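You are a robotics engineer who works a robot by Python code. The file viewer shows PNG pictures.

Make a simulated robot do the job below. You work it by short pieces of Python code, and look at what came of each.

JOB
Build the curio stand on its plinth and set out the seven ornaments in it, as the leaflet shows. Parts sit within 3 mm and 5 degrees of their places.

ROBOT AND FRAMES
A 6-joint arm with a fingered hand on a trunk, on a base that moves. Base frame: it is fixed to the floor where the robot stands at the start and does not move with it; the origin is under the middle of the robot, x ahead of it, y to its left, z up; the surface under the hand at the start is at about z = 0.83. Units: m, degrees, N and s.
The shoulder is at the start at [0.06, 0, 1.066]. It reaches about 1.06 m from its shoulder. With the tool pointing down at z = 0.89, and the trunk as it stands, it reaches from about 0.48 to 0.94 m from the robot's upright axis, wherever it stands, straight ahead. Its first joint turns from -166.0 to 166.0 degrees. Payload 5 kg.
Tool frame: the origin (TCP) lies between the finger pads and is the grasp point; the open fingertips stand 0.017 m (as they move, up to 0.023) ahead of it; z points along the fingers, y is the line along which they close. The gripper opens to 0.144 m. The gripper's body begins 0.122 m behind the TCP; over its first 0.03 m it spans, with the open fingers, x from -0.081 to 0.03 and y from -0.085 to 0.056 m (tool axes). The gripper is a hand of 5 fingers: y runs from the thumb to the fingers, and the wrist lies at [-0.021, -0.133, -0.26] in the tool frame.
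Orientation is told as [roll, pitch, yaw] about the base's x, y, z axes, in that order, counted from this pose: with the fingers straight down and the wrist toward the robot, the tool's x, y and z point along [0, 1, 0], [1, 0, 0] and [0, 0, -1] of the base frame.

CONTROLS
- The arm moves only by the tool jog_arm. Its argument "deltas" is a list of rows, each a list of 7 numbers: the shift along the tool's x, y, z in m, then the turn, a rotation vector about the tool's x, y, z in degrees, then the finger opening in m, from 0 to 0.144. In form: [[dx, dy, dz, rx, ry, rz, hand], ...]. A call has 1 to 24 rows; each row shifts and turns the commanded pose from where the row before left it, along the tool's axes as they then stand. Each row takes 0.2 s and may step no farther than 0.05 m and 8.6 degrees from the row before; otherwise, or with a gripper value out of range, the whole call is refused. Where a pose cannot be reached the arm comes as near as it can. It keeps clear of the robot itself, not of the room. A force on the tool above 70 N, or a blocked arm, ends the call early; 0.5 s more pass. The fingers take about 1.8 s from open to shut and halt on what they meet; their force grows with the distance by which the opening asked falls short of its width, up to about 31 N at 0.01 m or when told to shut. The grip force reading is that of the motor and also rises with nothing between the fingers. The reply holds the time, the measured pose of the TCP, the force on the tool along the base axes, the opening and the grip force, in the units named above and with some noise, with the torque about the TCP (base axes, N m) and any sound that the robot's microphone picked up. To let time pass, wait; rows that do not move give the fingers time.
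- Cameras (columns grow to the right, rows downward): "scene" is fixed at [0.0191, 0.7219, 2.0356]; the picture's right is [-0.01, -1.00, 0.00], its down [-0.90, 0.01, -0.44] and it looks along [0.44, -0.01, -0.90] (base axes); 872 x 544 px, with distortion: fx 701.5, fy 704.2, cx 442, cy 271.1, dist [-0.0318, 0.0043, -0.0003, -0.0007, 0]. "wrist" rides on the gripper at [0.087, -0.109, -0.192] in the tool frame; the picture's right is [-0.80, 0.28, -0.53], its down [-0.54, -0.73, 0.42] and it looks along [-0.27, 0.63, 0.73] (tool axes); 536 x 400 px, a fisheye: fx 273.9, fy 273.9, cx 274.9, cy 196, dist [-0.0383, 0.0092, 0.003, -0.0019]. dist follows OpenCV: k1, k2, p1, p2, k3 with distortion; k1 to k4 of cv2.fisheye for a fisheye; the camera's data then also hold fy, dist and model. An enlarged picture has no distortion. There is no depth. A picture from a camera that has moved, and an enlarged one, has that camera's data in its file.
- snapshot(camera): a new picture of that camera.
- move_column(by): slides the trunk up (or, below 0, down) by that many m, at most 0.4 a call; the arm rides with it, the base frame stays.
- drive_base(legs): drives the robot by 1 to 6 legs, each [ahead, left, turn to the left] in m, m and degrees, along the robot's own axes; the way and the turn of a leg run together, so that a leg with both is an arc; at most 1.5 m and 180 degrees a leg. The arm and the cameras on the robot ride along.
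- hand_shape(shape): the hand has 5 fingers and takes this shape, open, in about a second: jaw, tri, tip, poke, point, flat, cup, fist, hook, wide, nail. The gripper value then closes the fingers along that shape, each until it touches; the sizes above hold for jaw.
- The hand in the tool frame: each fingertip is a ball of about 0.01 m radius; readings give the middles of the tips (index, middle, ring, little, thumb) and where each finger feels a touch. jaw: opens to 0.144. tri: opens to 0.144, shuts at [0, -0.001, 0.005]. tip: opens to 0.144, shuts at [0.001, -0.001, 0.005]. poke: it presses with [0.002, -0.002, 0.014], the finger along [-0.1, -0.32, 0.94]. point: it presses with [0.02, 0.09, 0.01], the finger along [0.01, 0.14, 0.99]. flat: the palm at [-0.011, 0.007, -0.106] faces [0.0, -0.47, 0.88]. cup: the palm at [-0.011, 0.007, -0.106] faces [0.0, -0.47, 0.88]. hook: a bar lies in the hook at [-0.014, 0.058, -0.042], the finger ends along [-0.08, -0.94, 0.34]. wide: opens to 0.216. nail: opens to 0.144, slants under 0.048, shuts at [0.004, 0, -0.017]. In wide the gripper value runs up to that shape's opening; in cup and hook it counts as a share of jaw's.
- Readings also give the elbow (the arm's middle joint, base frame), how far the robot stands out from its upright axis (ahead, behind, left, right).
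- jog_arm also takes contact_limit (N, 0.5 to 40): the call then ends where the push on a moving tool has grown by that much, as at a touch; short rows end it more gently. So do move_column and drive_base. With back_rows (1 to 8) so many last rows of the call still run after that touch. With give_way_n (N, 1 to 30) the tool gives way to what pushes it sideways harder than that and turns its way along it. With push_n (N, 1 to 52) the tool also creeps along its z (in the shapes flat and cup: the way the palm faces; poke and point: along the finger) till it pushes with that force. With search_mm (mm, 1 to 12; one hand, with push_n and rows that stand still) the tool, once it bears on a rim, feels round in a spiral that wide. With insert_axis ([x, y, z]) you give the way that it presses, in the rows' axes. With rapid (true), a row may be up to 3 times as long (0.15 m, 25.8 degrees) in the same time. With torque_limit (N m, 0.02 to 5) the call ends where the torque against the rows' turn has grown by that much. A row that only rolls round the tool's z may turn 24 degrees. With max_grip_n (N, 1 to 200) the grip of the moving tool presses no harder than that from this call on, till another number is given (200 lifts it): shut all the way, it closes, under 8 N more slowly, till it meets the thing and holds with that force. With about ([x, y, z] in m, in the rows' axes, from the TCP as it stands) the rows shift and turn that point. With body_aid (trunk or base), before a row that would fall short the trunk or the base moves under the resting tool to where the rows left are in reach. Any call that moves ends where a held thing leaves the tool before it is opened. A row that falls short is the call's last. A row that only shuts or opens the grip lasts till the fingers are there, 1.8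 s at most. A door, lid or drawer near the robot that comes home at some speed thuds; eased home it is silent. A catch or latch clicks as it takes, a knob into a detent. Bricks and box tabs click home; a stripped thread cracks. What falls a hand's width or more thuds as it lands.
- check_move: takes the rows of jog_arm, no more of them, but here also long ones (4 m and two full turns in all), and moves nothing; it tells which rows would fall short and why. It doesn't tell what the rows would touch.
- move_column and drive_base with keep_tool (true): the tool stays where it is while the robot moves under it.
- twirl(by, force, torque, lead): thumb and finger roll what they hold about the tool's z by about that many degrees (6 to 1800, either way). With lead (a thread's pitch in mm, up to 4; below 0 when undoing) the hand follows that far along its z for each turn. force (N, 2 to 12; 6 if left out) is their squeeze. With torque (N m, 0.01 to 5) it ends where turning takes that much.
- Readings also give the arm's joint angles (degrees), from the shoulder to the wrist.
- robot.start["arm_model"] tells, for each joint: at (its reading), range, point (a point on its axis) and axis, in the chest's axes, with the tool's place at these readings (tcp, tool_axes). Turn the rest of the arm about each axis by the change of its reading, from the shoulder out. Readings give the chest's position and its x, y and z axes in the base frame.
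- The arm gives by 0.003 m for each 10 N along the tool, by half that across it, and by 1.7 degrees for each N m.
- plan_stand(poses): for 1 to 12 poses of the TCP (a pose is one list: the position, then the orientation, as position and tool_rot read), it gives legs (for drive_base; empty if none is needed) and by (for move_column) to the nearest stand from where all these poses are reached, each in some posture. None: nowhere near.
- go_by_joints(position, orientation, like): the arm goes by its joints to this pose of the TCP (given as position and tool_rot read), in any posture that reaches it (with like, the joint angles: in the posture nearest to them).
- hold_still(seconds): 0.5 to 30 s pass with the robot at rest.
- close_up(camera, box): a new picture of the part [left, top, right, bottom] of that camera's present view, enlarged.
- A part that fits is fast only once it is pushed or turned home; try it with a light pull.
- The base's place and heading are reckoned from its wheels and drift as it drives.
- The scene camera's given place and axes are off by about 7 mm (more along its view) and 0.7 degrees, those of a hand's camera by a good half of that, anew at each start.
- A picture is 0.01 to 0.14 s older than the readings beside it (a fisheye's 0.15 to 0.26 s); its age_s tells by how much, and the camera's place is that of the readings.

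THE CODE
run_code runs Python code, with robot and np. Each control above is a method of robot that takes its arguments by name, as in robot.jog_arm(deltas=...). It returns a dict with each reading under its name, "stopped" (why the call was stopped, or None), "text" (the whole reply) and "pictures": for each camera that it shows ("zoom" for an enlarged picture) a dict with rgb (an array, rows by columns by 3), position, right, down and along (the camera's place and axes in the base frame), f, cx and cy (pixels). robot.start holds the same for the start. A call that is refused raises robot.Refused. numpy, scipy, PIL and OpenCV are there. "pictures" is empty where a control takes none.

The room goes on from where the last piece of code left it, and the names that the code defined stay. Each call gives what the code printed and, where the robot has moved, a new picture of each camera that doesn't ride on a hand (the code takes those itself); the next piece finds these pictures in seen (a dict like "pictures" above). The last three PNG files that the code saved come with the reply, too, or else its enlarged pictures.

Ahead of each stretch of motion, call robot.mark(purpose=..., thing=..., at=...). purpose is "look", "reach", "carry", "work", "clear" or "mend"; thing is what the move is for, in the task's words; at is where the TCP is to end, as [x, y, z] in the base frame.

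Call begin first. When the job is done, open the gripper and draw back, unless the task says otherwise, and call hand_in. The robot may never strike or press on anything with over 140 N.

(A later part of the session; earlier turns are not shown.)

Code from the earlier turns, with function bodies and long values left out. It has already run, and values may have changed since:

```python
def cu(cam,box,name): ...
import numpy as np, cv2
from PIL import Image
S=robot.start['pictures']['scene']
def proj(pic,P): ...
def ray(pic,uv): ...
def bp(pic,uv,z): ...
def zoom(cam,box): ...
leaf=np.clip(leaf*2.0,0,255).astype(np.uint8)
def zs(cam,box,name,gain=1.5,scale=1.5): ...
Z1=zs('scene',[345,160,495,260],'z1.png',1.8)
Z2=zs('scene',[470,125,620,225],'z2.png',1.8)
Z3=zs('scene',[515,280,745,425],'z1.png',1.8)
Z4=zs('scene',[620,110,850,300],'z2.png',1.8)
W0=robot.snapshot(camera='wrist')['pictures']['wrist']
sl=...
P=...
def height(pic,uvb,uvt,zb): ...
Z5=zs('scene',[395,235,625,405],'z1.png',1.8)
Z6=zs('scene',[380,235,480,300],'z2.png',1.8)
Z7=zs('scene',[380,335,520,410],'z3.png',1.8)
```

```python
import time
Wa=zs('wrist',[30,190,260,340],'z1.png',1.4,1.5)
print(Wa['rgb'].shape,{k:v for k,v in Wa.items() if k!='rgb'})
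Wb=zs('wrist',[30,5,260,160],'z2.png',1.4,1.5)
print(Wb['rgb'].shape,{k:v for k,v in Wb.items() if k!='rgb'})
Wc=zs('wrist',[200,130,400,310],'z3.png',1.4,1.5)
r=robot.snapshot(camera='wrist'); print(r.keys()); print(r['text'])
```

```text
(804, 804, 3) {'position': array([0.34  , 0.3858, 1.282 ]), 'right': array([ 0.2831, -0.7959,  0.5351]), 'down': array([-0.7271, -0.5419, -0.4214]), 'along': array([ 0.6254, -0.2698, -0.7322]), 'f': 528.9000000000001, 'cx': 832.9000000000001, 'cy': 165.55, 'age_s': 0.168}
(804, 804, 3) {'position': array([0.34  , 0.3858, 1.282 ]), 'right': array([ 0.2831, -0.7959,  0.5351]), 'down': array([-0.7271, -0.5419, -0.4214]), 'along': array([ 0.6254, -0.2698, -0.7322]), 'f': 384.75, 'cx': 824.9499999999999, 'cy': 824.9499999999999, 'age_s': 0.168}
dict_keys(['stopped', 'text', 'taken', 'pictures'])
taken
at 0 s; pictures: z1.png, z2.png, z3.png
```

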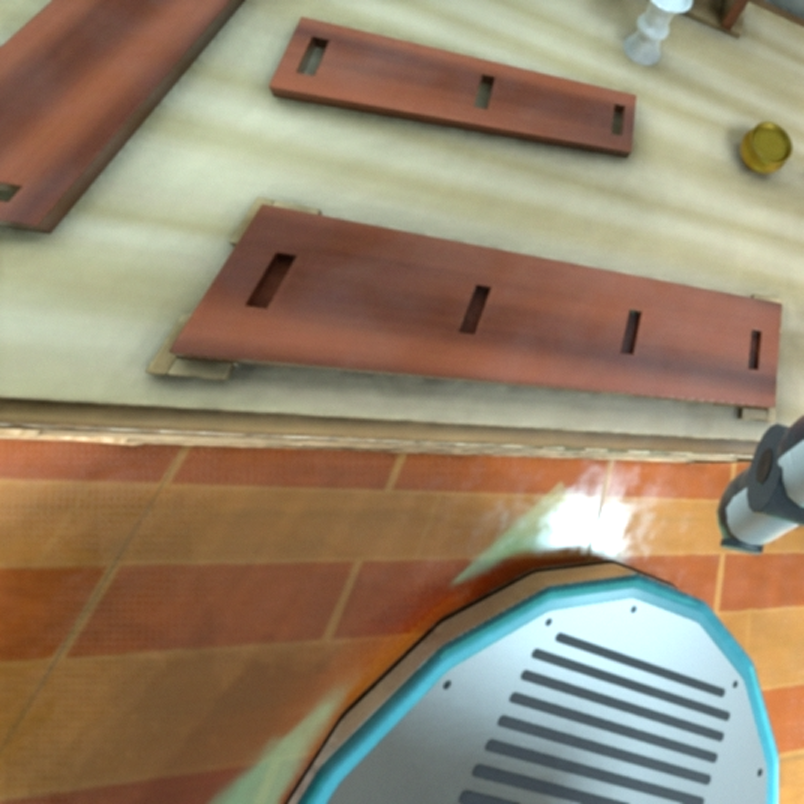

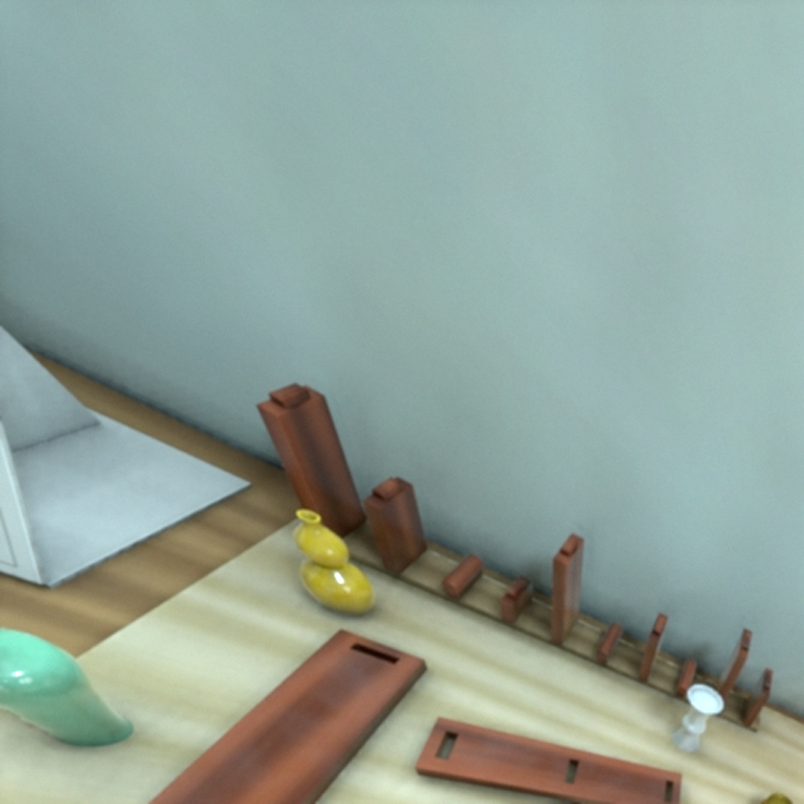

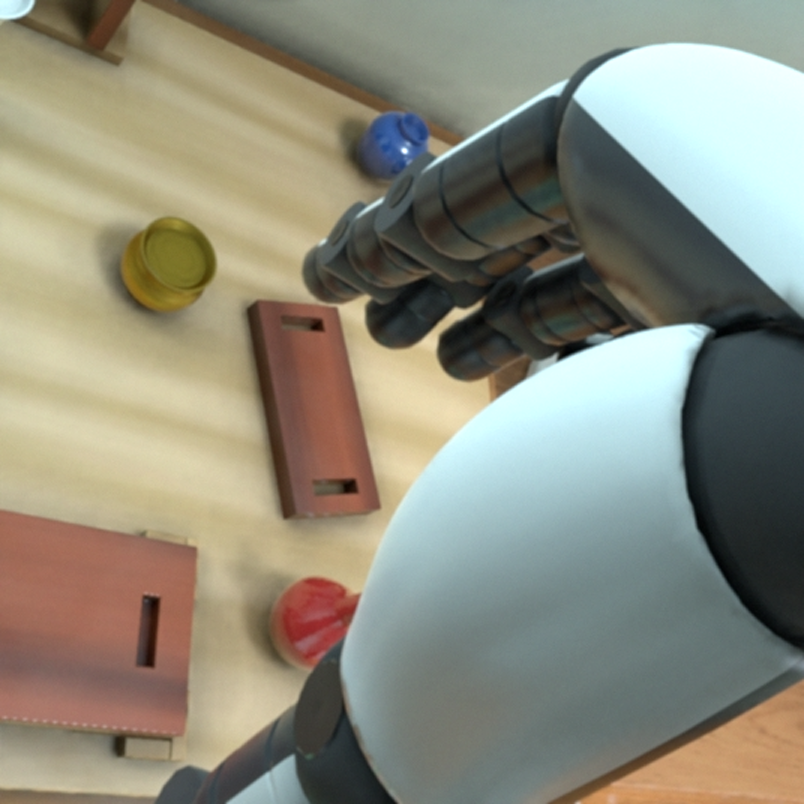

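```python
def tri(obs):
    A=np.zeros((3,3));b=np.zeros(3)
    for pic,uv in obs:
        d=ray(pic,[uv])[0];M=np.eye(3)-np.outer(d,d);A+=M;b+=M@pic['position']
    P=np.linalg.solve(A,b)
    e=[np.linalg.norm(np.cross(P-pic['position'],ray(pic,[uv])[0])) for pic,uv in obs]
    return P,np.array(e)
print('plinth')
for a,b in [((97,421),(262,205)),((203,668),(170,351)),((1075,84),(781,304)),((215,519),(271,280)),((509,416),(475,310)),((797,315),(631,332)),((1078,216),(755,350))]:
    print(tri([(Z3,a),(Wa,b)]))
print('mid board')
for a,b in [((514,295),(301,17)),((590,422),(270,87)),((1022,55),(636,96)),((1103,175),(632,150))]:
    print(tri([(Z5,a),(Wa,b)]))
print('short board')
for a,b in [((505,424),(337,307)),((409,486),(258,300)),((602,699),(298,517))]:
    print(tri([(Z4,a),(Wc,b)]))
print('rack',tri([(Z1,(231,513)),(Wb,(257,404))]),tri([(Z2,(1102,463)),(Wc,(119,65))]))
th=np.radians(18.86); O=np.array([0.44,0.38,0])
RT=np.array([[np.sin(th),-np.cos(th),0],[np.cos(th),np.sin(th),0],[0,0,1]]).T
toT=lambda P:(np.array(P)-O)@RT
print('robot',toT([0,0,0]))
print('wall',toT(bp(Z1,[(0,520),(1000,214)],0.826)),toT(bp(Z4,[(100,148),(545,9)],0.826)))
print('mat corners',toT(bp(S,[(350,229),(430,459),(711,120)],0.83)))
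print('front edge',toT(bp(Z3,[(150,818),(1308,400)],0.826)))
print('rack front corners',toT(bp(Z1,[(276,751),(322,737)],0.838)),toT(bp(Z2,[(1018,485),(1061,472)],0.838)))
print('rack top corners',toT(bp(Z1,[(157,306),(208,292),(284,498),(231,513)],0.95)))
for nm,uv,z in [('gourd',(405,265),0.85),('green',(419,366),0.835),('white',(570,222),0.832),('gold',(652,232),0.85),('blue',(688,144),0.855),('black',(711,166),0.85),('short',(711,241),0.85),('mid',(543,284),0.85),('long',(459,335),0.85),('fan',(826,175),0.84)]:
    print(nm,toT(bp(S,[uv],z))[0])
print('red',toT(bp(Wc,[(315,622)],0.85)))
Z8=zs('scene',[380,330,872,544],'z1.png',1.8)
```

```text
plinth
(array([0.4228, 0.5584, 0.8596]), array([0.0009, 0.0009]))
(array([0.3434, 0.5317, 0.8596]), array([0.001, 0.001]))
(array([0.5571, 0.208 , 0.805 ]), array([0., 0.]))
(array([0.3899, 0.5242, 0.8608]), array([0.0008, 0.0008]))
(array([0.4226, 0.4282, 0.8575]), array([0., 0.]))
(array([0.4559, 0.3314, 0.8542]), array([0.0005, 0.0005]))
(array([0.4916, 0.2311, 0.8452]), array([0.0015, 0.0015]))
mid board
(array([0.5429, 0.6424, 0.8484]), array([0.002, 0.002]))
(array([0.4898, 0.6159, 0.8479]), array([0.0015, 0.0015]))
(array([0.6456, 0.4351, 0.8448]), array([0.0015, 0.0015]))
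(array([0.592 , 0.4092, 0.8466]), array([0.0021, 0.0021]))
short board
(array([0.7266, 0.1956, 0.8459]), array([0.0027, 0.0027]))
(array([0.6956, 0.2452, 0.8446]), array([0.0023, 0.0023]))
(array([0.5817, 0.1794, 0.8508]), array([0.0032, 0.0032]))
rack (array([0.642 , 0.8431, 0.9569]), array([0.0041, 0.0041])) (array([0.7986, 0.389 , 0.8356]), array([0.0027, 0.0027]))
robot [ 0.2174 -0.5392  0.    ]
wall [[-0.4181  0.4294  0.826 ]
 [-0.1602  0.4301  0.826 ]] [[0.1655 0.4273 0.826 ]
 [0.4141 0.4295 0.826 ]]
mat corners [[-0.4035  0.4087  0.83  ]
 [-0.4012 -0.0634  0.83  ]
 [ 0.4004  0.4058  0.83  ]]
front edge [[-0.2008 -0.0744  0.826 ]
 [ 0.2056 -0.0751  0.826 ]]
rack front corners [[-0.3747  0.3406  0.838 ]
 [-0.3634  0.3406  0.838 ]] [[0.0812 0.3407 0.838 ]
 [0.0928 0.3406 0.838 ]]
rack top corners [[-0.3747  0.3965  0.95  ]
 [-0.363   0.3962  0.95  ]
 [-0.3627  0.3405  0.95  ]
 [-0.3747  0.3407  0.95  ]]
gourd [-0.3285  0.288   0.85  ]
green [-0.3663  0.0965  0.835 ]
white [0.0101 0.277  0.832 ]
gold [0.144 0.195 0.85 ]
blue [0.3069 0.353  0.855 ]
black [0.3285 0.2917 0.85  ]
short [0.2429 0.1389 0.85  ]
mid [-0.0988  0.1644  0.85  ]
long [-0.281   0.1225  0.85  ]
fan [0.5496 0.198  0.84  ]
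red [[0.25   0.0139 0.85  ]]
at 0 s; pictures: z1.png
```

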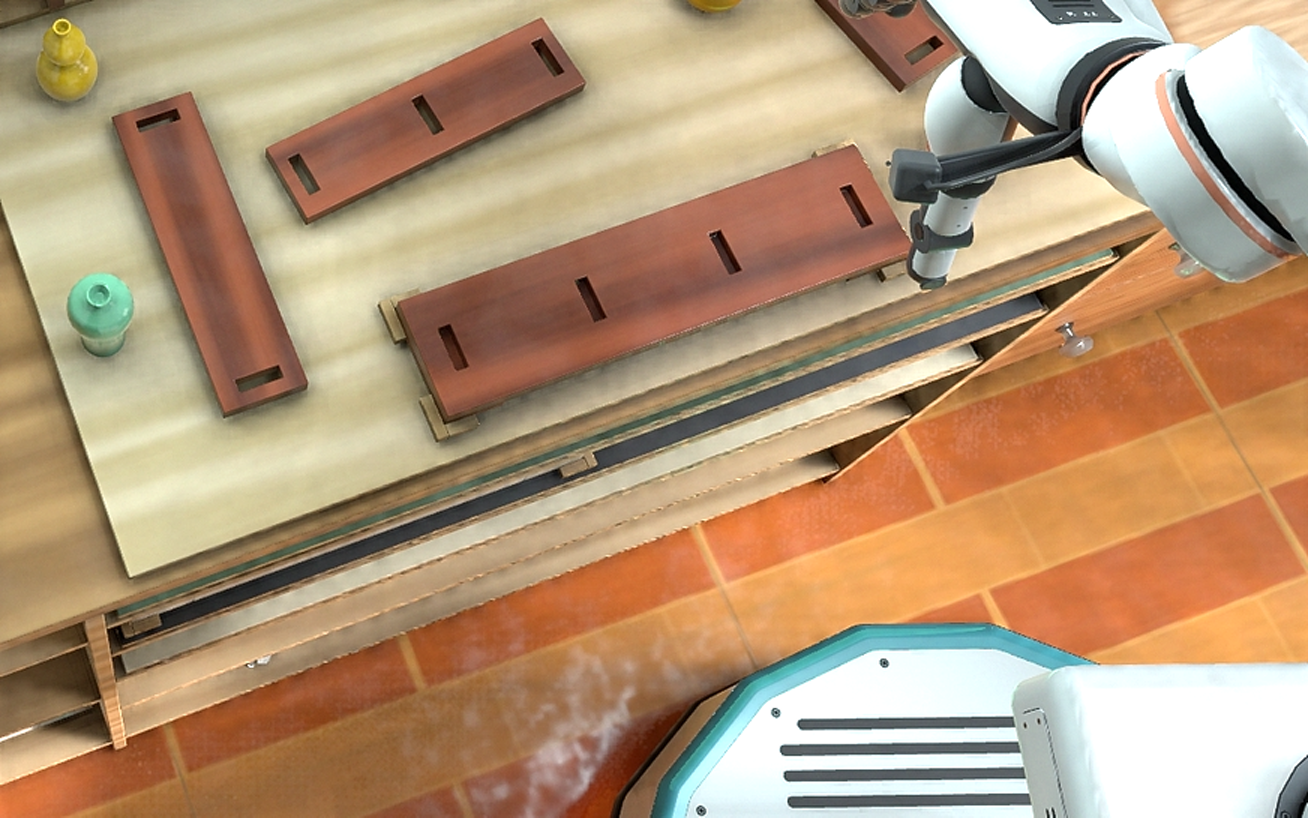

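```python
robot.mark(purpose='reach',thing='first upright',at=[0.79,0.42,0.90])
r=robot.hand_shape(shape='tip')
print(r['text'])
H1=zs('scene',[680,180,872,370],'z1.png',1.3)
W1=robot.snapshot(camera='wrist')['pictures']['wrist']
Image.fromarray(W1['rgb']).resize((1072,800),Image.LANCZOS).save('w.png')
print(r.keys())
```

```text
clock: 0.9
position: [0.4486, 0.3004, 1.0894]
tool_rot: [-0.2, 0.0, -0.1]
contact_force: [-0.1, -0.7, 0.2]
torque: [0.0, 0.0, -0.01]
opening: 0.1401
gripper_force: 0.2
shape: tip
fingertips: [[0.0011, 0.0759, 0.0068], [-0.0133, -0.0054, -0.0612], [-0.0361, -0.01, -0.0767], [-0.0516, -0.0123, -0.0792], [-0.0002, -0.0827, 0.0027]]
joint angles: [-47.4, -11.1, 0.0, 116.3, -50.5, 62.0, 46.2]
elbow: [0.0411, -0.0234, 1.4185]
trunk travel left (down, up): [-0.475, 0.115]
robot x, y, heading: [-0.0037, 0.0009, -0.2]
stands out: [0.538, 0.319, 0.405, 0.319]
chest position: [-0.0001, 0.0008, 1.0643]
chest axes: [[1.0, 0.0, -0.0002], [0.0, 1.0, -0.001], [0.0002, 0.001, 1.0]]
dict_keys(['stopped', 'text', 'clock', 'position', 'tool_rot', 'contact_force', 'torque', 'opening', 'gripper_force', 'shape', 'fingertips', 'joint angles', 'elbow', 'trunk travel left (down, up)', 'robot x, y, heading', 'stands out', 'chest position', 'chest axes', 'pictures'])
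at 1 s; pictures: scene, z1.png, w.png
```

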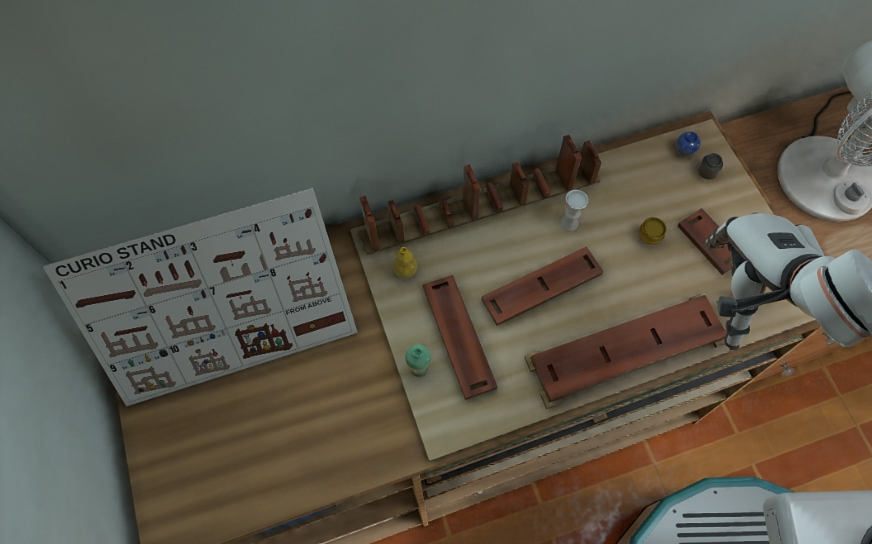

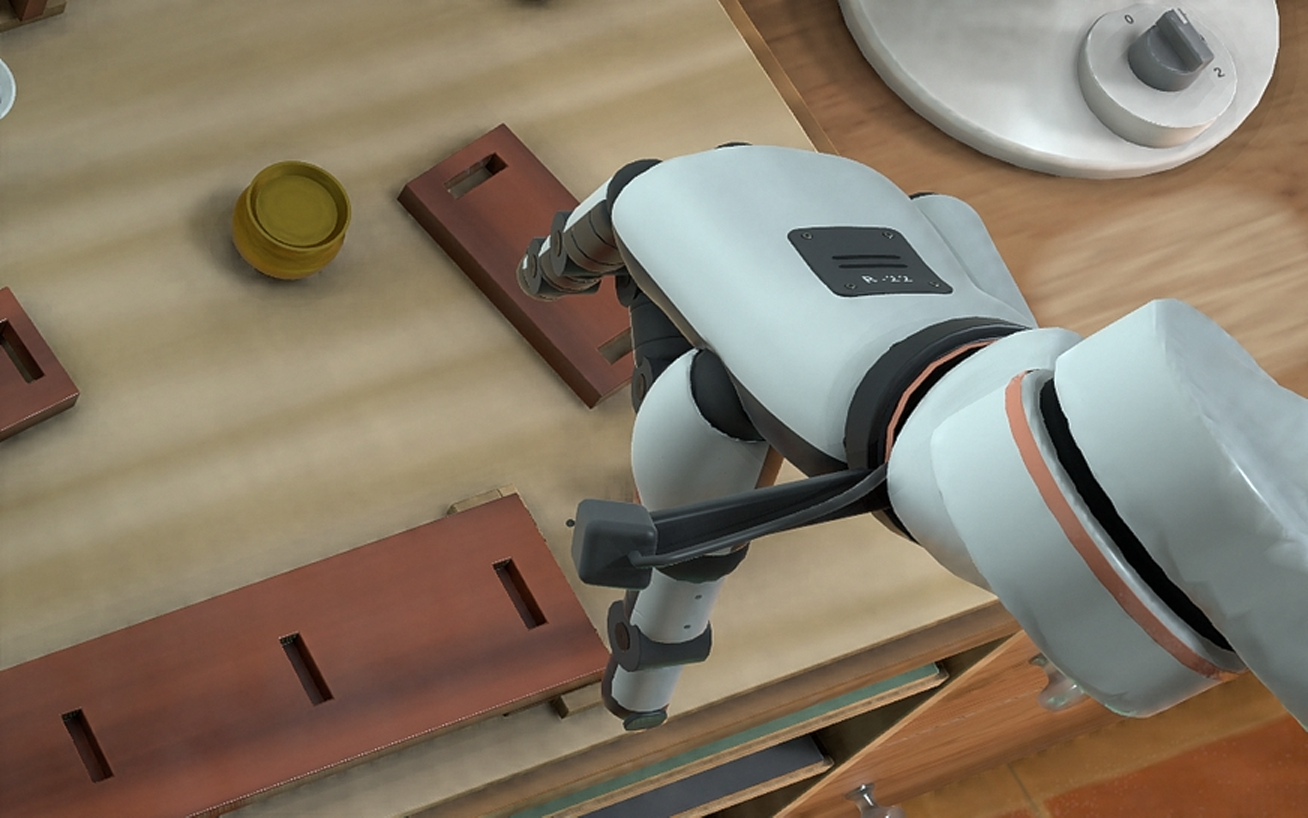

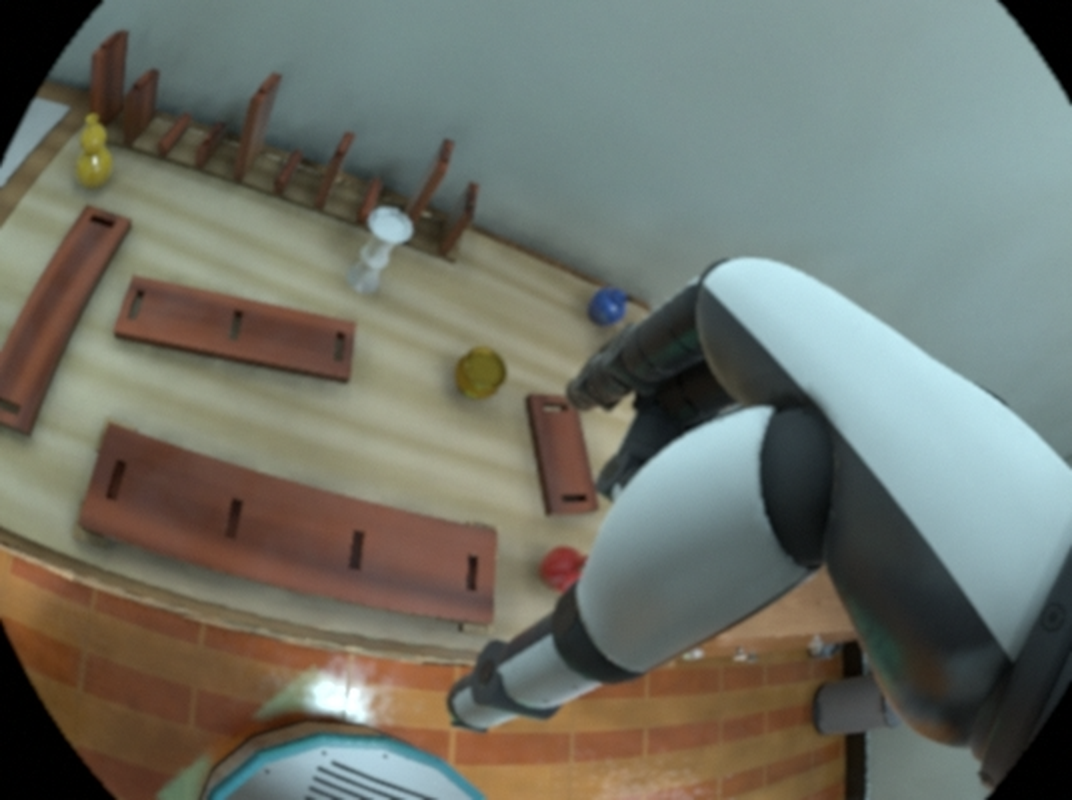

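```python
lib=r'''
import numpy as np, cv2, pickle
from PIL import Image
from scipy.spatial.transform import Rotation as Rot, Slerp
from scipy.optimize import least_squares
R0=np.array([[0,1,0],[1,0,0],[0,0,-1.]]).T
def rpy2R(r): return Rot.from_euler('xyz',r,degrees=True).as_matrix()@R0
def R2rpy(R): return Rot.from_matrix(R@R0.T).as_euler('xyz',degrees=True)
def rv(v): return Rot.from_rotvec(np.array(v,float),degrees=True).as_matrix()
def rvec(R): return Rot.from_matrix(R).as_rotvec(degrees=True)
AM=robot.start['arm_model']
JI=[0,1,3,4,5,6]
_ax=np.array(AM['axis'])[JI]; _ax/=np.linalg.norm(_ax,axis=1,keepdims=True)
_pt=np.array(AM['point'])[JI]; _at=np.array(AM['at'])[JI]; _rg=np.array(AM['range'])[JI]
_R=Rot.from_matrix(np.array(AM['tool_axes']).T).as_matrix(); _p=np.array(AM['tcp'])
def _rod(a,t):
    K=np.array([[0,-a[2],a[1]],[a[2],0,-a[0]],[-a[1],a[0],0]]); return np.eye(3)+np.sin(t)*K+(1-np.cos(t))*K@K
def fk(q,full=False):
    R=np.eye(3);t=np.zeros(3);pts=[];axs=[]
    for i in range(6):
        pts.append(R@_pt[i]+t);axs.append(R@_ax[i])
        Ri=_rod(_ax[i],np.radians(q[i]-_at[i])); t=t+R@(_pt[i]-Ri@_pt[i]); R=R@Ri
    if full: return R@_p+t,R@_R,np.array(pts),np.array(axs)
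    return R@_p+t,R@_R
def ik(p,R,q0,it=60):
    q=np.array(q0,float)
    for k in range(it):
        pp,RR,pts,axs=fk(q,True)
        e=np.r_[p-pp,0.3*np.radians(rvec(R@RR.T))]
        if np.linalg.norm(e)<1e-5: break
        J=np.r_[np.cross(axs,pp-pts).T,0.3*axs.T]
        dq=np.degrees(J.T@np.linalg.solve(J@J.T+1e-5*np.eye(6),e))
        m=np.abs(dq).max()
        if m>15: dq*=15/m
        q=np.clip(q+dq,_rg[:,0],_rg[:,1])
    return q,np.linalg.norm(e)
'''
open('lib1.py','w').write(lib); exec(lib)
# tool orientation in table frame: RD = fingers down, y along +v
RD=np.array([[-1,0,0],[0,1,0],[0,0,-1.]]).T
def tR(tilt=0,yaw=0,roll=0):  # tilt: fingers swing toward +y(tool) ; roll about tool y ; yaw about vertical
    return rv([0,0,yaw])@RD@rv([-tilt,0,0])@rv([0,roll,0])
print(tR(15)[:,2])
q0=np.array(r['joint angles'])[JI]
poses={'r0':([-0.369,0.3685,0.935],tR(10)),'r1':([-0.319,0.3685,0.895],tR(10)),'r2':([-0.268,0.3685,0.853],tR(10)),'r9':([0.087,0.3685,0.895],tR(10)),
's1':([-0.15,0,0.915],tR(10)),'s2':([-0.05,0,0.915],tR(10)),'s3':([0.05,0,0.955],tR(10)),'s4':([0.15,0,0.955],tR(10)),'s1top':([-0.15,0,1.12],tR(10)),'s3top':([0.05,0,1.12],tR(10)),
'b1':([-0.1,0,0.935],tR(0)),'b2':([0.05,0,0.975],tR(0)),'b3':([-0.05,0,1.06],tR(0)),
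'short+':([0.243,0.139,0.845],tR(0,100)),'short-':([0.243,0.139,0.845],tR(0,-80)),'long+':([-0.281,0.1225,0.845],tR(0,90)),'long-':([-0.281,0.1225,0.845],tR(0,-90))}
for bu,bv in [(0.0,-0.50),(0.05,-0.50),(0.0,-0.55)]:
    ch=O+RT@np.array([bu,bv,1.0643]); print(bu,bv,ch)
    for k,(p_,R_) in poses.items():
        q,e=ik(O+RT@np.array(p_)-ch,RT@R_,q0)
        print('  ',k,np.round(q),round(e,4))
```

```text
[ 0.      0.2588 -0.9659]
0.0 -0.5 [-0.0332  0.2184  1.0643]
   r0 [-49.  60.  42. -46.  48.  36.] 0.0
   r1 [-45.  55.  55. -48.  37.  43.] 0.0
   r2 [-42.  54.  64. -51.  28.  51.] 0.0
   r9 [-11.  42.  78.  19.  17. -33.] 0.0
   s1 [-48.  -7. 144. -96.  24. 105.] 0.0
   s2 [ -29.  -13.  147. -113.    9.  115.] 0.0281
   s3 [ -8. -18. 147.  55.  11. -67.] 0.0
   s4 [ 11. -12. 141.  65.  26. -97.] 0.0
   s1top [-48. -23. 126. -46.  46.  37.] 0.0
   s3top [ -8. -29. 130.   4.  39. -29.] 0.0
   b1 [-37.  -9. 138. -40.  22.  42.] 0.0
   b2 [-10. -15. 137.   8.  26. -28.] 0.0
   b3 [-28. -21. 129. -20.  42.   4.] 0.0
   short+ [  10.   58.   53.  -10.  115. -172.] 0.0
   short- [ -9.  31. 101. -65.  55.  91.] 0.0
   long+ [ -35.   40.   86.   30.   62. -119.] 0.0
   long- [-57.  54.  61. -64. 110.  99.] 0.0
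0.05 -0.5 [-0.017   0.1711  1.0643]
   r0 [-52.  75.  13. -47.  63.  26.] 0.0
   r1 [-49.  61.  44. -48.  44.  41.] 0.0
   r2 [-45.  58.  56. -51.  33.  49.] 0.0
   r9 [-15.  42.  79.   8.  15. -17.] 0.0
   s1 [-56.  -2. 139. -92.  30. 103.] 0.0
   s2 [ -39.  -10.  147. -101.   17.  107.] 0.0
   s3 [-19. -19. 147.  -0.   5.  -3.] 0.0053
   s4 [  2. -16. 145.  64.  19. -87.] 0.0
   s1top [-56. -18. 122. -53.  50.  45.] 0.0
   s3top [-19. -30. 131. -10.  38. -10.] 0.0
   b1 [-45.  -6. 135. -49.  26.  54.] 0.0
   b2 [-19. -16. 137.  -6.  25.  -7.] 0.0
   b3 [-37. -19. 127. -29.  43.  17.] 0.0
   short+ [   7.   53.   62.   -5.  108. -167.] 0.0
   short- [-14.  30. 102. -65.  58.  94.] 0.0
   long+ [ -39.   42.   82.   30.   60. -114.] 0.0
   long- [-60.  61.  48. -68. 119.  94.] 0.0
0.0 -0.55 [-0.0805  0.2022  1.0643]
   r0 [-47.  80.   6. -41.  63.  18.] 0.0198
   r1 [-44.  69.  30. -41.  47.  28.] 0.0
   r2 [-40.  64.  45. -41.  35.  35.] 0.0
   r9 [-12.  51.  62.   9.  24. -25.] 0.0
   s1 [-44.   0. 136. -97.  21. 104.] 0.0
   s2 [ -28.   -4.  141. -120.    8.  122.] 0.0
   s3 [-10.  -9. 139.  59.   9. -69.] 0.0
   s4 [  7.  -5. 134.  66.  22. -94.] 0.0
   s1top [-44. -15. 120. -43.  42.  34.] 0.0
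   s3top [-10. -20. 124.   4.  36. -27.] 0.0
   b1 [-34.  -2. 130. -36.  21.  37.] 0.0
   b2 [-11.  -7. 129.   7.  25. -25.] 0.0
   b3 [-27. -12. 121. -19.  40.   3.] 0.0
   short+ [   8.   74.   25.  -18.  131. -172.] 0.0089
   short- [-10.  37.  90. -63.  59.  86.] 0.0
   long+ [ -34.   47.   73.   25.   68. -117.] 0.0
   long- [-55.  63.  44. -69. 118.  89.] 0.0
at 1 s; pictures: none, as the robot has not moved
```

```python
T=15
poses={'r0':([-0.369,0.3685,0.93],tR(T)),'r0up':([-0.369,0.3685,0.96],tR(T)),'r1':([-0.319,0.3685,0.89],tR(T)),'r2':([-0.268,0.3685,0.853],tR(T)),'r9':([0.087,0.3685,0.89],tR(T)),
's1':([-0.15,0,0.91],tR(T)),'s2':([-0.05,0,0.91],tR(T)),'s3':([0.05,0,0.95],tR(T)),'s4':([0.15,0,0.95],tR(T)),'s1top':([-0.15,0,1.12],tR(T)),'s3top':([0.05,0,1.12],tR(T)),
'b1':([-0.1,0,0.935],tR(0)),'b2':([0.05,0,0.975],tR(0)),'b3':([-0.05,0,1.06],tR(0)),
'short-':([0.243,0.139,0.845],tR(0,-80)),'long+':([-0.281,0.1225,0.845],tR(0,90))}
for bu,bv,dz in [(-0.03,-0.48,-0.15),(-0.03,-0.48,-0.22),(-0.08,-0.48,-0.2),(-0.08,-0.5,-0.15),(-0.03,-0.46,-0.25)]:
    Rb=Rot.from_euler('z',th).as_matrix()
    ch=O+RT@np.array([bu,bv,1.0643+dz]); print(bu,bv,dz,ch)
    for k,(p_,R_) in poses.items():
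        q,e=ik(Rb.T@(O+RT@np.array(p_)-ch),Rb.T@RT@R_,[0,20,100,0,50,0])
        pp,RR,pts,axs=fk(q,True)
        print('  ',k,np.round(q),round(e,4),'elbow',np.round(toT(ch+Rb@pts[2]),2))
```

```text
-0.03 -0.48 -0.15 [-0.0239  0.2532  0.9143]
   r0 [-28.  41.  56. -48.  47.  34.] 0.0 elbow [-0.15 -0.19  1.16]
   r0up [-28.  41.  52. -46.  51.  30.] 0.0 elbow [-0.15 -0.19  1.16]
   r1 [-24.  37.  68. -48.  37.  40.] 0.0 elbow [-0.13 -0.2   1.17]
   r2 [-20.  35.  76. -49.  28.  45.] 0.0 elbow [-0.11 -0.2   1.18]
   r9 [ 13.  29.  80.  22.  26. -41.] 0.0 elbow [ 0.02 -0.22  1.2 ]
   s1 [-24. -32. 142. -53.  31.  49.] 0.0 elbow [ 0.03 -0.56  1.24]
   s2 [ -0. -36. 145.  -6.  22.  -5.] 0.0 elbow [-0.03 -0.6   1.22]
   s3 [ 24. -33. 138.  28.  37. -58.] 0.0 elbow [-0.09 -0.57  1.23]
   s4 [ 42. -23. 131.  40.  48. -85.] 0.0 elbow [-0.1  -0.5   1.26]
   s1top [-24. -32. 113. -40.  61.  14.] 0.0 elbow [ 0.03 -0.56  1.24]
   s3top [ 24. -32. 113.   8.  61. -47.] 0.0 elbow [-0.09 -0.56  1.24]
   b1 [-10. -25. 129. -22.  47.   3.] 0.0 elbow [-0.01 -0.54  1.25]
   b2 [ 19. -24. 122.   1.  56. -41.] 0.0 elbow [-0.06 -0.52  1.25]
   b3 [ -0. -26. 112. -19.  67. -18.] 0.0 elbow [-0.03 -0.54  1.25]
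   short- [ 16.  18.  97. -59.  65.  68.] 0.0 elbow [ 0.01 -0.28  1.24]
   long+ [ -12.   24.   88.   18.   78. -116.] 0.0 elbow [-0.07 -0.24  1.22]
-0.03 -0.48 -0.22 [-0.0239  0.2532  0.8443]
   r0 [-28.  42.  44. -45.  58.  23.] 0.0 elbow [-0.15 -0.19  1.08]
   r0up [-28.  44.  36. -45.  64.  18.] 0.0 elbow [-0.16 -0.18  1.07]
   r1 [-24.  36.  60. -43.  46.  29.] 0.0 elbow [-0.13 -0.2   1.11]
   r2 [-20.  32.  70. -41.  36.  32.] 0.0 elbow [-0.11 -0.21  1.12]
   r9 [ 13.  27.  73.  12.  35. -35.] 0.0 elbow [ 0.02 -0.23  1.14]
   s1 [-24. -34. 134. -44.  41.  33.] 0.0 elbow [ 0.04 -0.57  1.16]
   s2 [ -0. -38. 136.  -9.  34.  -9.] 0.0 elbow [-0.03 -0.61  1.15]
   s3 [ 24. -34. 129.  18.  47. -51.] 0.0 elbow [-0.1  -0.57  1.16]
   s4 [ 42. -25. 122.  30.  56. -77.] 0.0 elbow [-0.1  -0.5   1.18]
   s1top [-24. -28. 101. -41.  71.   7.] 0.0 elbow [ 0.03 -0.54  1.17]
   s3top [ 24. -28. 101.   2.  71. -46.] 0.0 elbow [-0.08 -0.54  1.17]
   b1 [-10. -26. 119. -24.  59.  -3.] 0.0 elbow [-0.01 -0.54  1.18]
   b2 [ 19. -23. 112.  -5.  67. -41.] 0.0 elbow [-0.06 -0.52  1.18]
   b3 [ -0. -23.  99. -22.  79. -22.] 0.0 elbow [-0.03 -0.52  1.19]
   short- [ 16.  15.  90. -58.  74.  58.] 0.0 elbow [ 0.01 -0.3   1.18]
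   long+ [ -12.   22.   81.   13.   86. -113.] 0.0 elbow [-0.06 -0.26  1.16]
-0.08 -0.48 -0.2 [-0.0401  0.3005  0.8643]
   r0 [-24.  36.  57. -42.  48.  26.] 0.0 elbow [-0.18 -0.2   1.13]
   r0up [-24.  37.  52. -41.  53.  21.] 0.0 elbow [-0.18 -0.2   1.13]
   r1 [-20.  32.  68. -40.  38.  29.] 0.0 elbow [-0.16 -0.21  1.14]
   r2 [-16.  30.  77. -38.  29.  30.] 0.0 elbow [-0.14 -0.22  1.15]
   r9 [ 18.  30.  71.  18.  36. -44.] 0.0 elbow [-0.01 -0.22  1.15]
   s1 [-13. -37. 138. -30.  33.  18.] 0.0 elbow [-0.04 -0.6   1.17]
   s2 [ 13. -37. 138.  12.  33. -35.] 0.0 elbow [-0.12 -0.6   1.17]
   s3 [ 34. -30. 129.  28.  49. -68.] 0.0 elbow [-0.16 -0.54  1.19]
   s4 [ 48. -18. 120.  34.  59. -87.] 0.0 elbow [-0.13 -0.47  1.21]
   s1top [-13. -32. 106. -30.  65.  -3.] 0.0 elbow [-0.04 -0.57  1.19]
   s3top [ 34. -26. 102.  10.  72. -58.] 0.0 elbow [-0.14 -0.52  1.2 ]
   b1 [ -0. -27. 123. -15.  55. -15.] 0.0 elbow [-0.08 -0.55  1.2 ]
   b2 [ 28. -21. 112.   2.  66. -52.] 0.0 elbow [-0.12 -0.5   1.21]
   b3 [ 10. -23. 103. -15.  76. -32.] 0.0 elbow [-0.1  -0.52  1.2 ]
   short- [ 21.  18.  89. -56.  68.  57.] 0.0 elbow [-0.03 -0.28  1.19]
   long+ [  -7.   21.   85.   13.   87. -120.] 0.0 elbow [-0.1  -0.26  1.18]
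-0.08 -0.5 -0.15 [-0.059   0.2941  0.9143]
   r0 [-24.  40.  57. -43.  43.  30.] 0.0 elbow [-0.18 -0.2   1.16]
   r0up [-24.  40.  53. -41.  48.  25.] 0.0 elbow [-0.18 -0.2   1.16]
   r1 [-20.  37.  68. -42.  34.  34.] 0.0 elbow [-0.16 -0.21  1.17]
   r2 [-15.  36.  75. -41.  25.  36.] 0.0 elbow [-0.14 -0.21  1.18]
   r9 [ 17.  35.  71.  23.  31. -47.] 0.0 elbow [-0.01 -0.22  1.18]
   s1 [-12. -31. 142. -34.  23.  28.] 0.0 elbow [-0.05 -0.58  1.24]
   s2 [ 12. -31. 142.  22.  23. -40.] 0.0 elbow [-0.11 -0.58  1.24]
   s3 [ 32. -25. 133.  36.  40. -72.] 0.0 elbow [-0.14 -0.54  1.25]
   s4 [ 46. -14. 124.  41.  51. -91.] 0.0 elbow [-0.11 -0.48  1.27]
   s1top [-12. -31. 113. -27.  56.   1.] 0.0 elbow [-0.05 -0.59  1.24]
   s3top [ 31. -25. 109.  14.  62. -57.] 0.0 elbow [-0.14 -0.54  1.25]
   b1 [ -0. -23. 127. -12.  45. -12.] 0.0 elbow [-0.08 -0.54  1.26]
   b2 [ 26. -18. 117.   6.  56. -50.] 0.0 elbow [-0.11 -0.5   1.26]
   b3 [  9. -22. 109. -12.  67. -29.] 0.0 elbow [-0.09 -0.54  1.26]
   short- [ 20.  23.  89. -57.  64.  63.] 0.0 elbow [-0.02 -0.28  1.22]
   long+ [  -7.   26.   85.   16.   82. -121.] 0.0 elbow [-0.1  -0.25  1.22]
-0.03 -0.46 -0.25 [-0.005   0.2597  0.8143]
   r0 [-29.  39.  46. -46.  60.  22.] 0.0 elbow [-0.15 -0.18  1.07]
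   r0up [-29.  41.  37. -46.  66.  17.] 0.0 elbow [-0.16 -0.17  1.06]
   r1 [-25.  32.  62. -43.  48.  27.] 0.0 elbow [-0.12 -0.2   1.09]
   r2 [-21.  28.  72. -41.  38.  30.] 0.0 elbow [-0.1  -0.21  1.11]
   r9 [ 13.  24.  74.  10.  38. -35.] 0.0 elbow [ 0.01 -0.23  1.12]
   s1 [-26. -38. 132. -44.  48.  29.] 0.0 elbow [ 0.05 -0.57  1.12]
   s2 [ -0. -42. 134. -11.  42. -11.] 0.0 elbow [-0.03 -0.61  1.1 ]
   s3 [ 26. -37. 126.  15.  53. -52.] 0.0 elbow [-0.11 -0.56  1.12]
   s4 [ 44. -27. 120.  26.  63. -77.] 0.0 elbow [-0.12 -0.49  1.15]
   s1top [-26. -29.  96. -44.  77.   5.] 0.0 elbow [ 0.03 -0.52  1.14]
   s3top [ 26. -29.  96.   1.  77. -48.] 0.0 elbow [-0.09 -0.52  1.14]
   b1 [-11. -29. 117. -26.  65.  -5.] 0.0 elbow [-0.   -0.54  1.14]
   b2 [ 20. -26. 109.  -7.  73. -43.] 0.0 elbow [-0.07 -0.51  1.15]
   b3 [ -0. -24.  96. -25.  85. -24.] 0.0 elbow [-0.03 -0.51  1.15]
   short- [ 16.  11.  91. -58.  76.  55.] 0.0 elbow [ 0.   -0.3   1.15]
   long+ [ -12.   18.   82.   12.   89. -112.] 0.0 elbow [-0.06 -0.26  1.14]
at 1 s; pictures: none, as the robot has not moved
```

```python
robot.mark(purpose='reach',thing='medium upright',at=list(map(float,O+RT@np.array([-0.319,0.3685,0.895]))))
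r=robot.drive_base(legs=[[-0.005,0.271,18.86]])
print(r['text'])
x,y,h=r['robot x, y, heading']; print(toT([x,y,0]))
```

```text
clock: 2.9
position: [0.2841, 0.6931, 1.0902]
tool_rot: [-0.1, 0.0, 18.7]
contact_force: [0.0, -1.7, 0.1]
torque: [0.0, 0.03, 0.01]
opening: 0.1401
gripper_force: 0.1
shape: tip
fingertips: [[-0.0005, 0.0756, 0.0058], [-0.0128, -0.0051, -0.0655], [-0.0354, -0.0096, -0.0795], [-0.0518, -0.0115, -0.0881], [-0.0002, -0.0827, 0.0027]]
joint angles: [-47.3, -11.3, 0.0, 116.5, -50.5, 62.0, 46.0]
elbow: [-0.0044, 0.2586, 1.421]
trunk travel left (down, up): [-0.475, 0.115]
robot x, y, heading: [-0.0423, 0.268, 18.6]
stands out: [0.538, 0.319, 0.403, 0.319]
chest position: [-0.047, 0.268, 1.0661]
chest axes: [[0.9471, 0.321, -0.0003], [-0.321, 0.9471, -0.0005], [0.0001, 0.0006, 1.0]]
[-0.0499 -0.4926  0.    ]
at 3 s; pictures: scene
```

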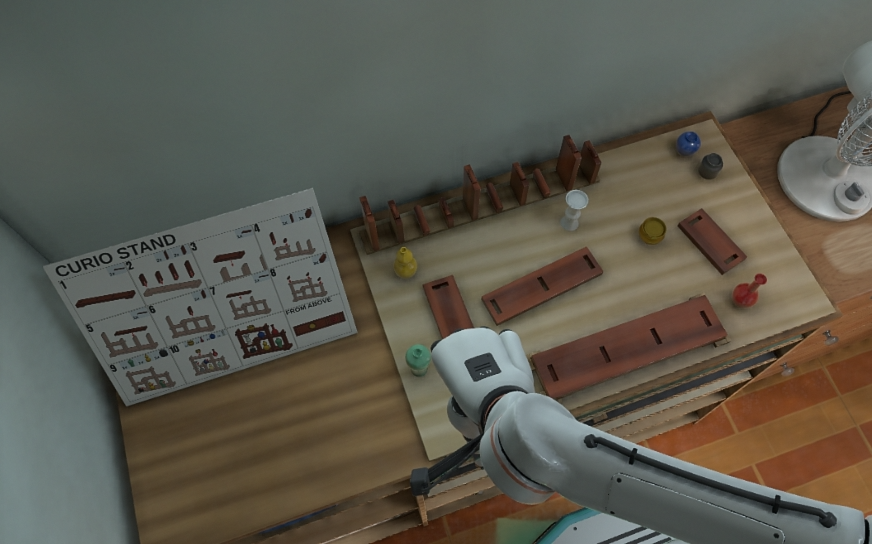

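```python
lib=r'''
from scipy.ndimage import map_coordinates, gaussian_filter
th=np.radians(18.86); O=np.array([0.44,0.38,0])
RT=np.array([[np.sin(th),-np.cos(th),0],[np.cos(th),np.sin(th),0],[0,0,1]]).T
def toT(P): return (np.array(P,float)-O)@RT
def toB(P): return np.array(P,float)@RT.T+O
def poseT(r): return toT(r['position']), RT.T@rpy2R(r['tool_rot'])
def camT(pic):
    R=np.array([pic['right'],pic['down'],pic['along']]).T
    U,_,V=np.linalg.svd(R)
    return toT(pic['position']), RT.T@U@V
def campose(pic,PP=None):
    PP=PP or P
    p,R=camT(pic); e=PP['c_'+pic['cam']]
    if 'pe' in pic and pic['pe'] in PP:
        d=PP[pic['pe']]; p=p+d[:3]; R=rv(d[3:])@R
    return p+R@e[:3], R@rv(e[3:])
def corr(pic,PP=None):
    p,R=campose(pic,PP); q=dict(pic); q['position']=p; q['right'],q['down'],q['along']=R.T; return q
def shot(cam,c,rad,pe=None):
    base=robot.snapshot(camera=cam)['pictures'][cam]; base['cam']=cam
    q=corr(base); c=np.array(c,float)
    pts=[c+rad*(np.cos(a)*q['right']+np.sin(a)*q['down']) for a in np.arange(0,6.28,.5)]
    uv=proj(q,pts); lo=uv.min(0); hi=uv.max(0); h,w=base['rgb'].shape[:2]
    lo=np.clip(lo,0,[w-8,h-8]); hi=np.clip(hi,lo+8,[w,h])
    z=zoom(cam,[lo[0],lo[1],hi[0],hi[1]]); z['cam']=cam
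    if pe: z['pe']=pe
    return z
def rect(a,b,z,cx=0,cy=0):
    c=[(cx-a/2,cy-b/2,z),(cx+a/2,cy-b/2,z),(cx+a/2,cy+b/2,z),(cx-a/2,cy+b/2,z)]
    return [(c[i],c[(i+1)%4]) for i in range(4)]
def boxe(a,b,z0,z1,bottom=True):
    return rect(a,b,z1)+[((sx*a/2,sy*b/2,z0),(sx*a/2,sy*b/2,z1)) for sx in(-1,1) for sy in(-1,1)]+(rect(a,b,z0) if bottom else [])
KIND={'plinth':'plinth','bS':'bS','bM':'bM','bL':'bL','T0':'T','M1':'M','C2':'C','S3':'S','T4':'T','C5':'C','M6':'M','C7':'C','T8':'T','M9':'M'}
def geom(name,PP):
    # local origin: uprights/caps at the middle of the lower shoulder, boards and plinth at the middle of the top face
    k=KIND[name]; pitch,PL,PW,sa,sb,W,Th,HT,HM,HS,BT,BE=PP['dim']
    if k=='plinth':
        E=rect(PL,PW,0)
        for i in range(4): E+=rect(sa,sb,0,(i-1.5)*pitch)
        B=[((-PL/2,-PW/2,-0.022),(PL/2,PW/2,0))]
    elif k[0]=='b':
        xs={'bS':[-.5,.5],'bM':[-1,0,1],'bL':[-1,1]}[k]; L=2*xs[-1]*pitch+2*BE
        E=boxe(L,W,-BT,0)
        for x in xs: E+=rect(sa,sb,0,x*pitch)
        B=[((-L/2,-W/2,-BT),(L/2,W/2,0))]
    elif k=='C':
        hc,rc,hb=PP['cap']
        E=rect(Th,W,0)+[((sx*Th/2,sy*W/2,0),(sx*Th/2,sy*W/2,hb)) for sx in(-1,1) for sy in(-1,1)]
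        B=[((-Th/2,-W/2,0),(Th/2,W/2,hc+rc*.8))]
    else:
        H={'T':HT,'M':HM,'S':HS}[k]
        E=boxe(Th,W,0,H)
        B=[((-Th/2,-W/2,0),(Th/2,W/2,H)),((-.0045,-.0155,H),(.0045,.0155,H+.0065))]
    return np.array(E,float),np.array(B,float)
def opose(name,PP=None):
    x=(PP or P)[name]; return x[:3],rv(x[3:])
def wedges(name,PP):
    E,_=geom(name,PP); p,R=opose(name,PP); return E@R.T+p
def visible(X,c,PP,names):
    ok=np.ones(len(X),bool)
    for n in names:
        _,B=geom(n,PP); p,R=opose(n,PP)
        x=(X-p)@R; o=(c-p)@R; d=o-x; d[np.abs(d)<1e-12]=1e-12
        for lo,hi in B:
            t1=(lo+.0003-x)/d; t2=(hi-.0003-x)/d
            tn=np.minimum(t1,t2).max(1); tf=np.maximum(t1,t2).min(1)
            ok&=~((tn<tf)&(tf>0)&(tn<1))
    return ok
def pin(pic,X,PP):
    p,R=campose(pic,PP); x=(X-p)@R
    return np.stack([pic['f']*x[:,0]/x[:,2]+pic['cx'],pic['f']*x[:,1]/x[:,2]+pic['cy']],-1),x[:,2]
def samples(pic,name,PP,step=0.002):
    E=wedges(name,PP); ids=[];ss=[]
    for i,(a,b) in enumerate(E):
        L=np.linalg.norm(b-a); n=max(2,min(int(L/step),40)); m=min(0.0015/L,0.25)
        ids+=[i]*n; ss+=list(np.linspace(m,1-m,n))
    ids=np.array(ids);ss=np.array(ss); X=E[ids,0]+(E[ids,1]-E[ids,0])*ss[:,None]
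    c,_=campose(pic,PP); ok=visible(X,c,PP,[n for n in KIND if n in PP])
    uv,z=pin(pic,X,PP); D=E[ids,1]-E[ids,0]; uv2,_=pin(pic,X+1e-3*D/np.linalg.norm(D,axis=1,keepdims=True),PP)
    t=uv2-uv; t/=np.linalg.norm(t,axis=1,keepdims=True)+1e-12
    h,w=pic['rgb'].shape[:2]
    ok&=(z>0.02)&(uv[:,0]>3)&(uv[:,0]<w-4)&(uv[:,1]>3)&(uv[:,1]<h-4)
    return ids[ok],ss[ok],uv[ok],t[ok]
def measure(pic,name,PP,rng,thr=0.012):
    if 'L' not in pic: pic['L']=gaussian_filter(np.log(pic['rgb'].astype(np.float32)+12),(0.7,0.7,0))
    ids,ss,uv,t=samples(pic,name,PP)
    if len(ids)==0: return None
    n=np.stack([-t[:,1],t[:,0]],-1); k=np.arange(-rng-3,rng+3.01,0.5)
    pr=0
    for a in (-2,-1,0,1,2):
        q=uv[:,None]+n[:,None]*k[None,:,None]+a*t[:,None]
        pr=pr+np.stack([map_coordinates(pic['L'][...,c],[q[...,1],q[...,0]],order=1,mode='nearest') for c in range(3)],-1)/5
    d=np.gradient(pr,0.5,axis=1); dm=d.mean(-1,keepdims=True)
    g=np.sqrt(dm[...,0]**2+4*((d-dm)**2).mean(-1))
    pk=np.zeros_like(g,bool); pk[:,1:-1]=(g[:,1:-1]>=g[:,:-2])&(g[:,1:-1]>g[:,2:]); pk&=(np.abs(k)<=rng)[None]
    sc=np.where(pk,g*np.exp(-0.5*(k/(0.8*rng))**2),0); j=np.clip(sc.argmax(1),5,len(k)-6); i=np.arange(len(j))
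    y0,y1,y2=g[i,j-1],g[i,j],g[i,j+1]; off=k[j]+0.5*np.clip(0.5*(y0-y2)/(y0-2*y1+y2-1e-12),-1,1)
    red=np.maximum(pr[i,j-5,0]-pr[i,j-5,1],pr[i,j+5,0]-pr[i,j+5,1])
    ok=(sc[i,j]>0)&(y1>thr)&(red>0.18)
    return dict(pic=pic,name=name,ids=ids[ok],ss=ss[ok],m=(uv+n*off[:,None])[ok],n=n[ok],tot=len(ids))
def eres(ms,PP):
    out=[];cache={}
    for m in ms:
        if m['name'] not in cache: cache[m['name']]=wedges(m['name'],PP)
        E=cache[m['name']]; X=E[m['ids'],0]+(E[m['ids'],1]-E[m['ids'],0])*m['ss'][:,None]
        uv,_=pin(m['pic'],X,PP); out.append(((uv-m['m'])*m['n']).sum(1))
    return out
def solve(items,free,rngs=(10,6,4,3),extra=None,verbose=True,wt=0.35):
    # items: [(pic,[names])], free: {key:(prior mean or None, sigma array; 0 = fixed)}
    keys=list(free); mean={k:(P[k].copy() if free[k][0] is None else np.array(free[k][0],float)) for k in keys}
    sig={k:np.array(free[k][1],float)*np.ones(len(P[k])) for k in keys}
    def un(x):
        PP=dict(P);i=0
        for k in keys:
            a=P[k].copy(); f=sig[k]>0; a[f]=mean[k][f]+x[i:i+f.sum()]*sig[k][f]; i+=f.sum(); PP[k]=a
        return PP
    x=np.concatenate([((P[k]-mean[k])/np.where(sig[k]>0,sig[k],1))[sig[k]>0] for k in keys])
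    for rng in rngs:
        PP=un(x); ms=[measure(pic,n,PP,rng) for pic,ns in items for n in ns]; ms=[m for m in ms if m and len(m['ids'])]
        def f(x):
            PP=un(x); e=np.concatenate(eres(ms,PP)) if ms else np.zeros(0); ex=extra(PP) if extra else np.zeros(0)
            return e,np.r_[x,ex]
        for it in range(3):
            e,pr=f(x); c=max(rng/4,0.8); w=wt/np.sqrt(1+(e/c)**2); r0=np.r_[e*w,pr]; J=np.zeros((len(r0),len(x)))
            for i in range(len(x)):
                xx=x.copy();xx[i]+=1e-3; e2,p2=f(xx); J[:,i]=(np.r_[e2*w,p2]-r0)/1e-3
            x=x-np.linalg.solve(J.T@J,J.T@r0)
    PP=un(x); sd=np.sqrt(np.diag(np.linalg.inv(J.T@J))); i=0; SD={}
    for k in keys:
        f_=sig[k]>0; s=np.zeros(len(f_)); s[f_]=sd[i:i+f_.sum()]*sig[k][f_]; i+=f_.sum(); SD[k]=s; P[k]=PP[k]
    if verbose:
        for k in keys: print(k,P[k],'+-',SD[k])
        print('fit:',[(m['name'],len(e),m['tot'],round(float(np.median(np.abs(e))),2)) for m,e in zip(ms,eres(ms,P))] if len(ms)<12 else (len(ms),float(np.median(np.abs(np.concatenate(eres(ms,P)))))))
    return SD
def over(pic,names=None,pts=None,gain=1.6,scale=1.5):
    im=cv2.resize(np.clip(pic['rgb']*gain,0,255).astype(np.uint8),None,fx=scale,fy=scale,interpolation=cv2.INTER_CUBIC)
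    for n in (names if names is not None else [n for n in KIND if n in P]):
        _,_,uv,_=samples(pic,n,P)
        for a in uv: cv2.circle(im,tuple(np.round(((a+.5)*scale-.5)*16).astype(int).tolist()),12,(0,255,255),-1,cv2.LINE_AA,4)
    if pts is not None:
        for a in pin(pic,np.atleast_2d(pts),P)[0]: cv2.circle(im,tuple(np.round(((a+.5)*scale-.5)*16).astype(int).tolist()),16,(255,0,255),-1,cv2.LINE_AA,4)
    return im
def show(ims,name='v.png'):
    if not isinstance(ims,list): ims=[ims]
    h=max(i.shape[0] for i in ims)
    Image.fromarray(np.concatenate([np.pad(i,((0,h-i.shape[0]),(0,0),(0,0))) for i in ims],1)).save(name)
'''
open('lib2.py','w').write(lib); exec(lib)
P={'c_scene':np.zeros(6),'c_wrist':np.zeros(6),'dim':np.array([0.1011,0.346,0.084,0.009,0.0315,0.056,0.0118,0.111,0.0705,0.0267,0.014,0.014]),'cap':np.array([0.014,0.007,0.006])}
P['plinth']=np.array([0,0,0.855,0,0,0.])
for i,n in enumerate(['T0','M1','C2','S3','T4','C5','M6','C7','T8','M9']): P[n]=np.array([-0.369+i*0.05067,0.3685,0.838,0,0,0])
def boardpose(pic,uv,z):
    X=toT(bp(pic,uv,z)); c=X.mean(0); d=(X[1]-X[0]+X[2]-X[3]); print(np.linalg.norm(X-np.roll(X,1,0),axis=1)); return np.array([*c,0,0,np.degrees(np.arctan2(d[1],d[0]))])
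P['bM']=boardpose(Z5,[(514,295),(1022,55),(1103,175),(590,422)],0.847)
P['bL']=boardpose(Z5,[(231,238),(437,781),(592,727),(376,191)],0.847)
S1=seen['scene']
Zs=zs('scene',[660,190,820,320],'z1.png',1.8)
print(P)
# scene tiles of the first state (before the drive the left boards were free)
for z in (Z1,Z2,Z3,Z5,Z6,Z7,Zs): z['cam']='scene'
A1=[shot('wrist',c,0.11,'pe1') for c in ([-0.3,0.37,0.88],[-0.12,0.37,0.88],[0.03,0.37,0.88],[-0.28,0.18,0.85],[-0.28,0.05,0.85],[-0.15,0.15,0.85])]
P['pe1']=np.zeros(6)
show([over(a,scale=1) for a in A1[:3]],'v1.png'); show([over(a,scale=1) for a in A1[3:]],'v2.png')
pc,Rc=camT(A1[0]); pt,Rt=poseT(r); print((pc-pt)@Rt, (Rt.T@Rc).T)
pc,Rc=camT(Wa); pt,Rt=poseT(robot.start); print((pc-pt)@Rt, (Rt.T@Rc).T)
```

```text
[0.0591 0.2298 0.0595 0.2291]
[0.0599 0.2284 0.0599 0.2287]
{'c_scene': array([0., 0., 0., 0., 0., 0.]), 'c_wrist': array([0., 0., 0., 0., 0., 0.]), 'dim': array([0.1011, 0.346 , 0.084 , 0.009 , 0.0315, 0.056 , 0.0118, 0.111 , 0.0705, 0.0267, 0.014 , 0.014 ]), 'cap': array([0.014, 0.007, 0.006]), 'plinth': array([0.   , 0.   , 0.855, 0.   , 0.   , 0.   ]), 'T0': array([-0.369 ,  0.3685,  0.838 ,  0.    ,  0.    ,  0.    ]), 'M1': array([-0.3183,  0.3685,  0.838 ,  0.    ,  0.    ,  0.    ]), 'C2': array([-0.2677,  0.3685,  0.838 ,  0.    ,  0.    ,  0.    ]), 'S3': array([-0.217 ,  0.3685,  0.838 ,  0.    ,  0.    ,  0.    ]), 'T4': array([-0.1663,  0.3685,  0.838 ,  0.    ,  0.    ,  0.    ]), 'C5': array([-0.1156,  0.3685,  0.838 ,  0.    ,  0.    ,  0.    ]), 'M6': array([-0.065 ,  0.3685,  0.838 ,  0.    ,  0.    ,  0.    ]), 'C7': array([-0.0143,  0.3685,  0.838 ,  0.    ,  0.    ,  0.    ]), 'T8': array([0.0364, 0.3685, 0.838 , 0.    , 0.    , 0.    ]), 'M9': array([0.087 , 0.3685, 0.838 , 0.    , 0.    , 0.    ]), 'bM':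 array([-0.0977,  0.1661,  0.847 ,  0.    ,  0.    ,  7.3424]), 'bL': array([ -0.2803,   0.1259,   0.847 ,   0.    ,   0.    , -89.9658])}
[ 0.0878 -0.1103 -0.1915] [[-0.7949  0.285  -0.5357]
 [-0.5448 -0.7241  0.423 ]
 [-0.2673  0.6281  0.7308]]
[ 0.085  -0.1085 -0.1932] [[-0.7964  0.2845 -0.5337]
 [-0.5425 -0.7262  0.4223]
 [-0.2674  0.6259  0.7326]]
at 3 s; pictures: z1.png, v1.png, v2.png
```

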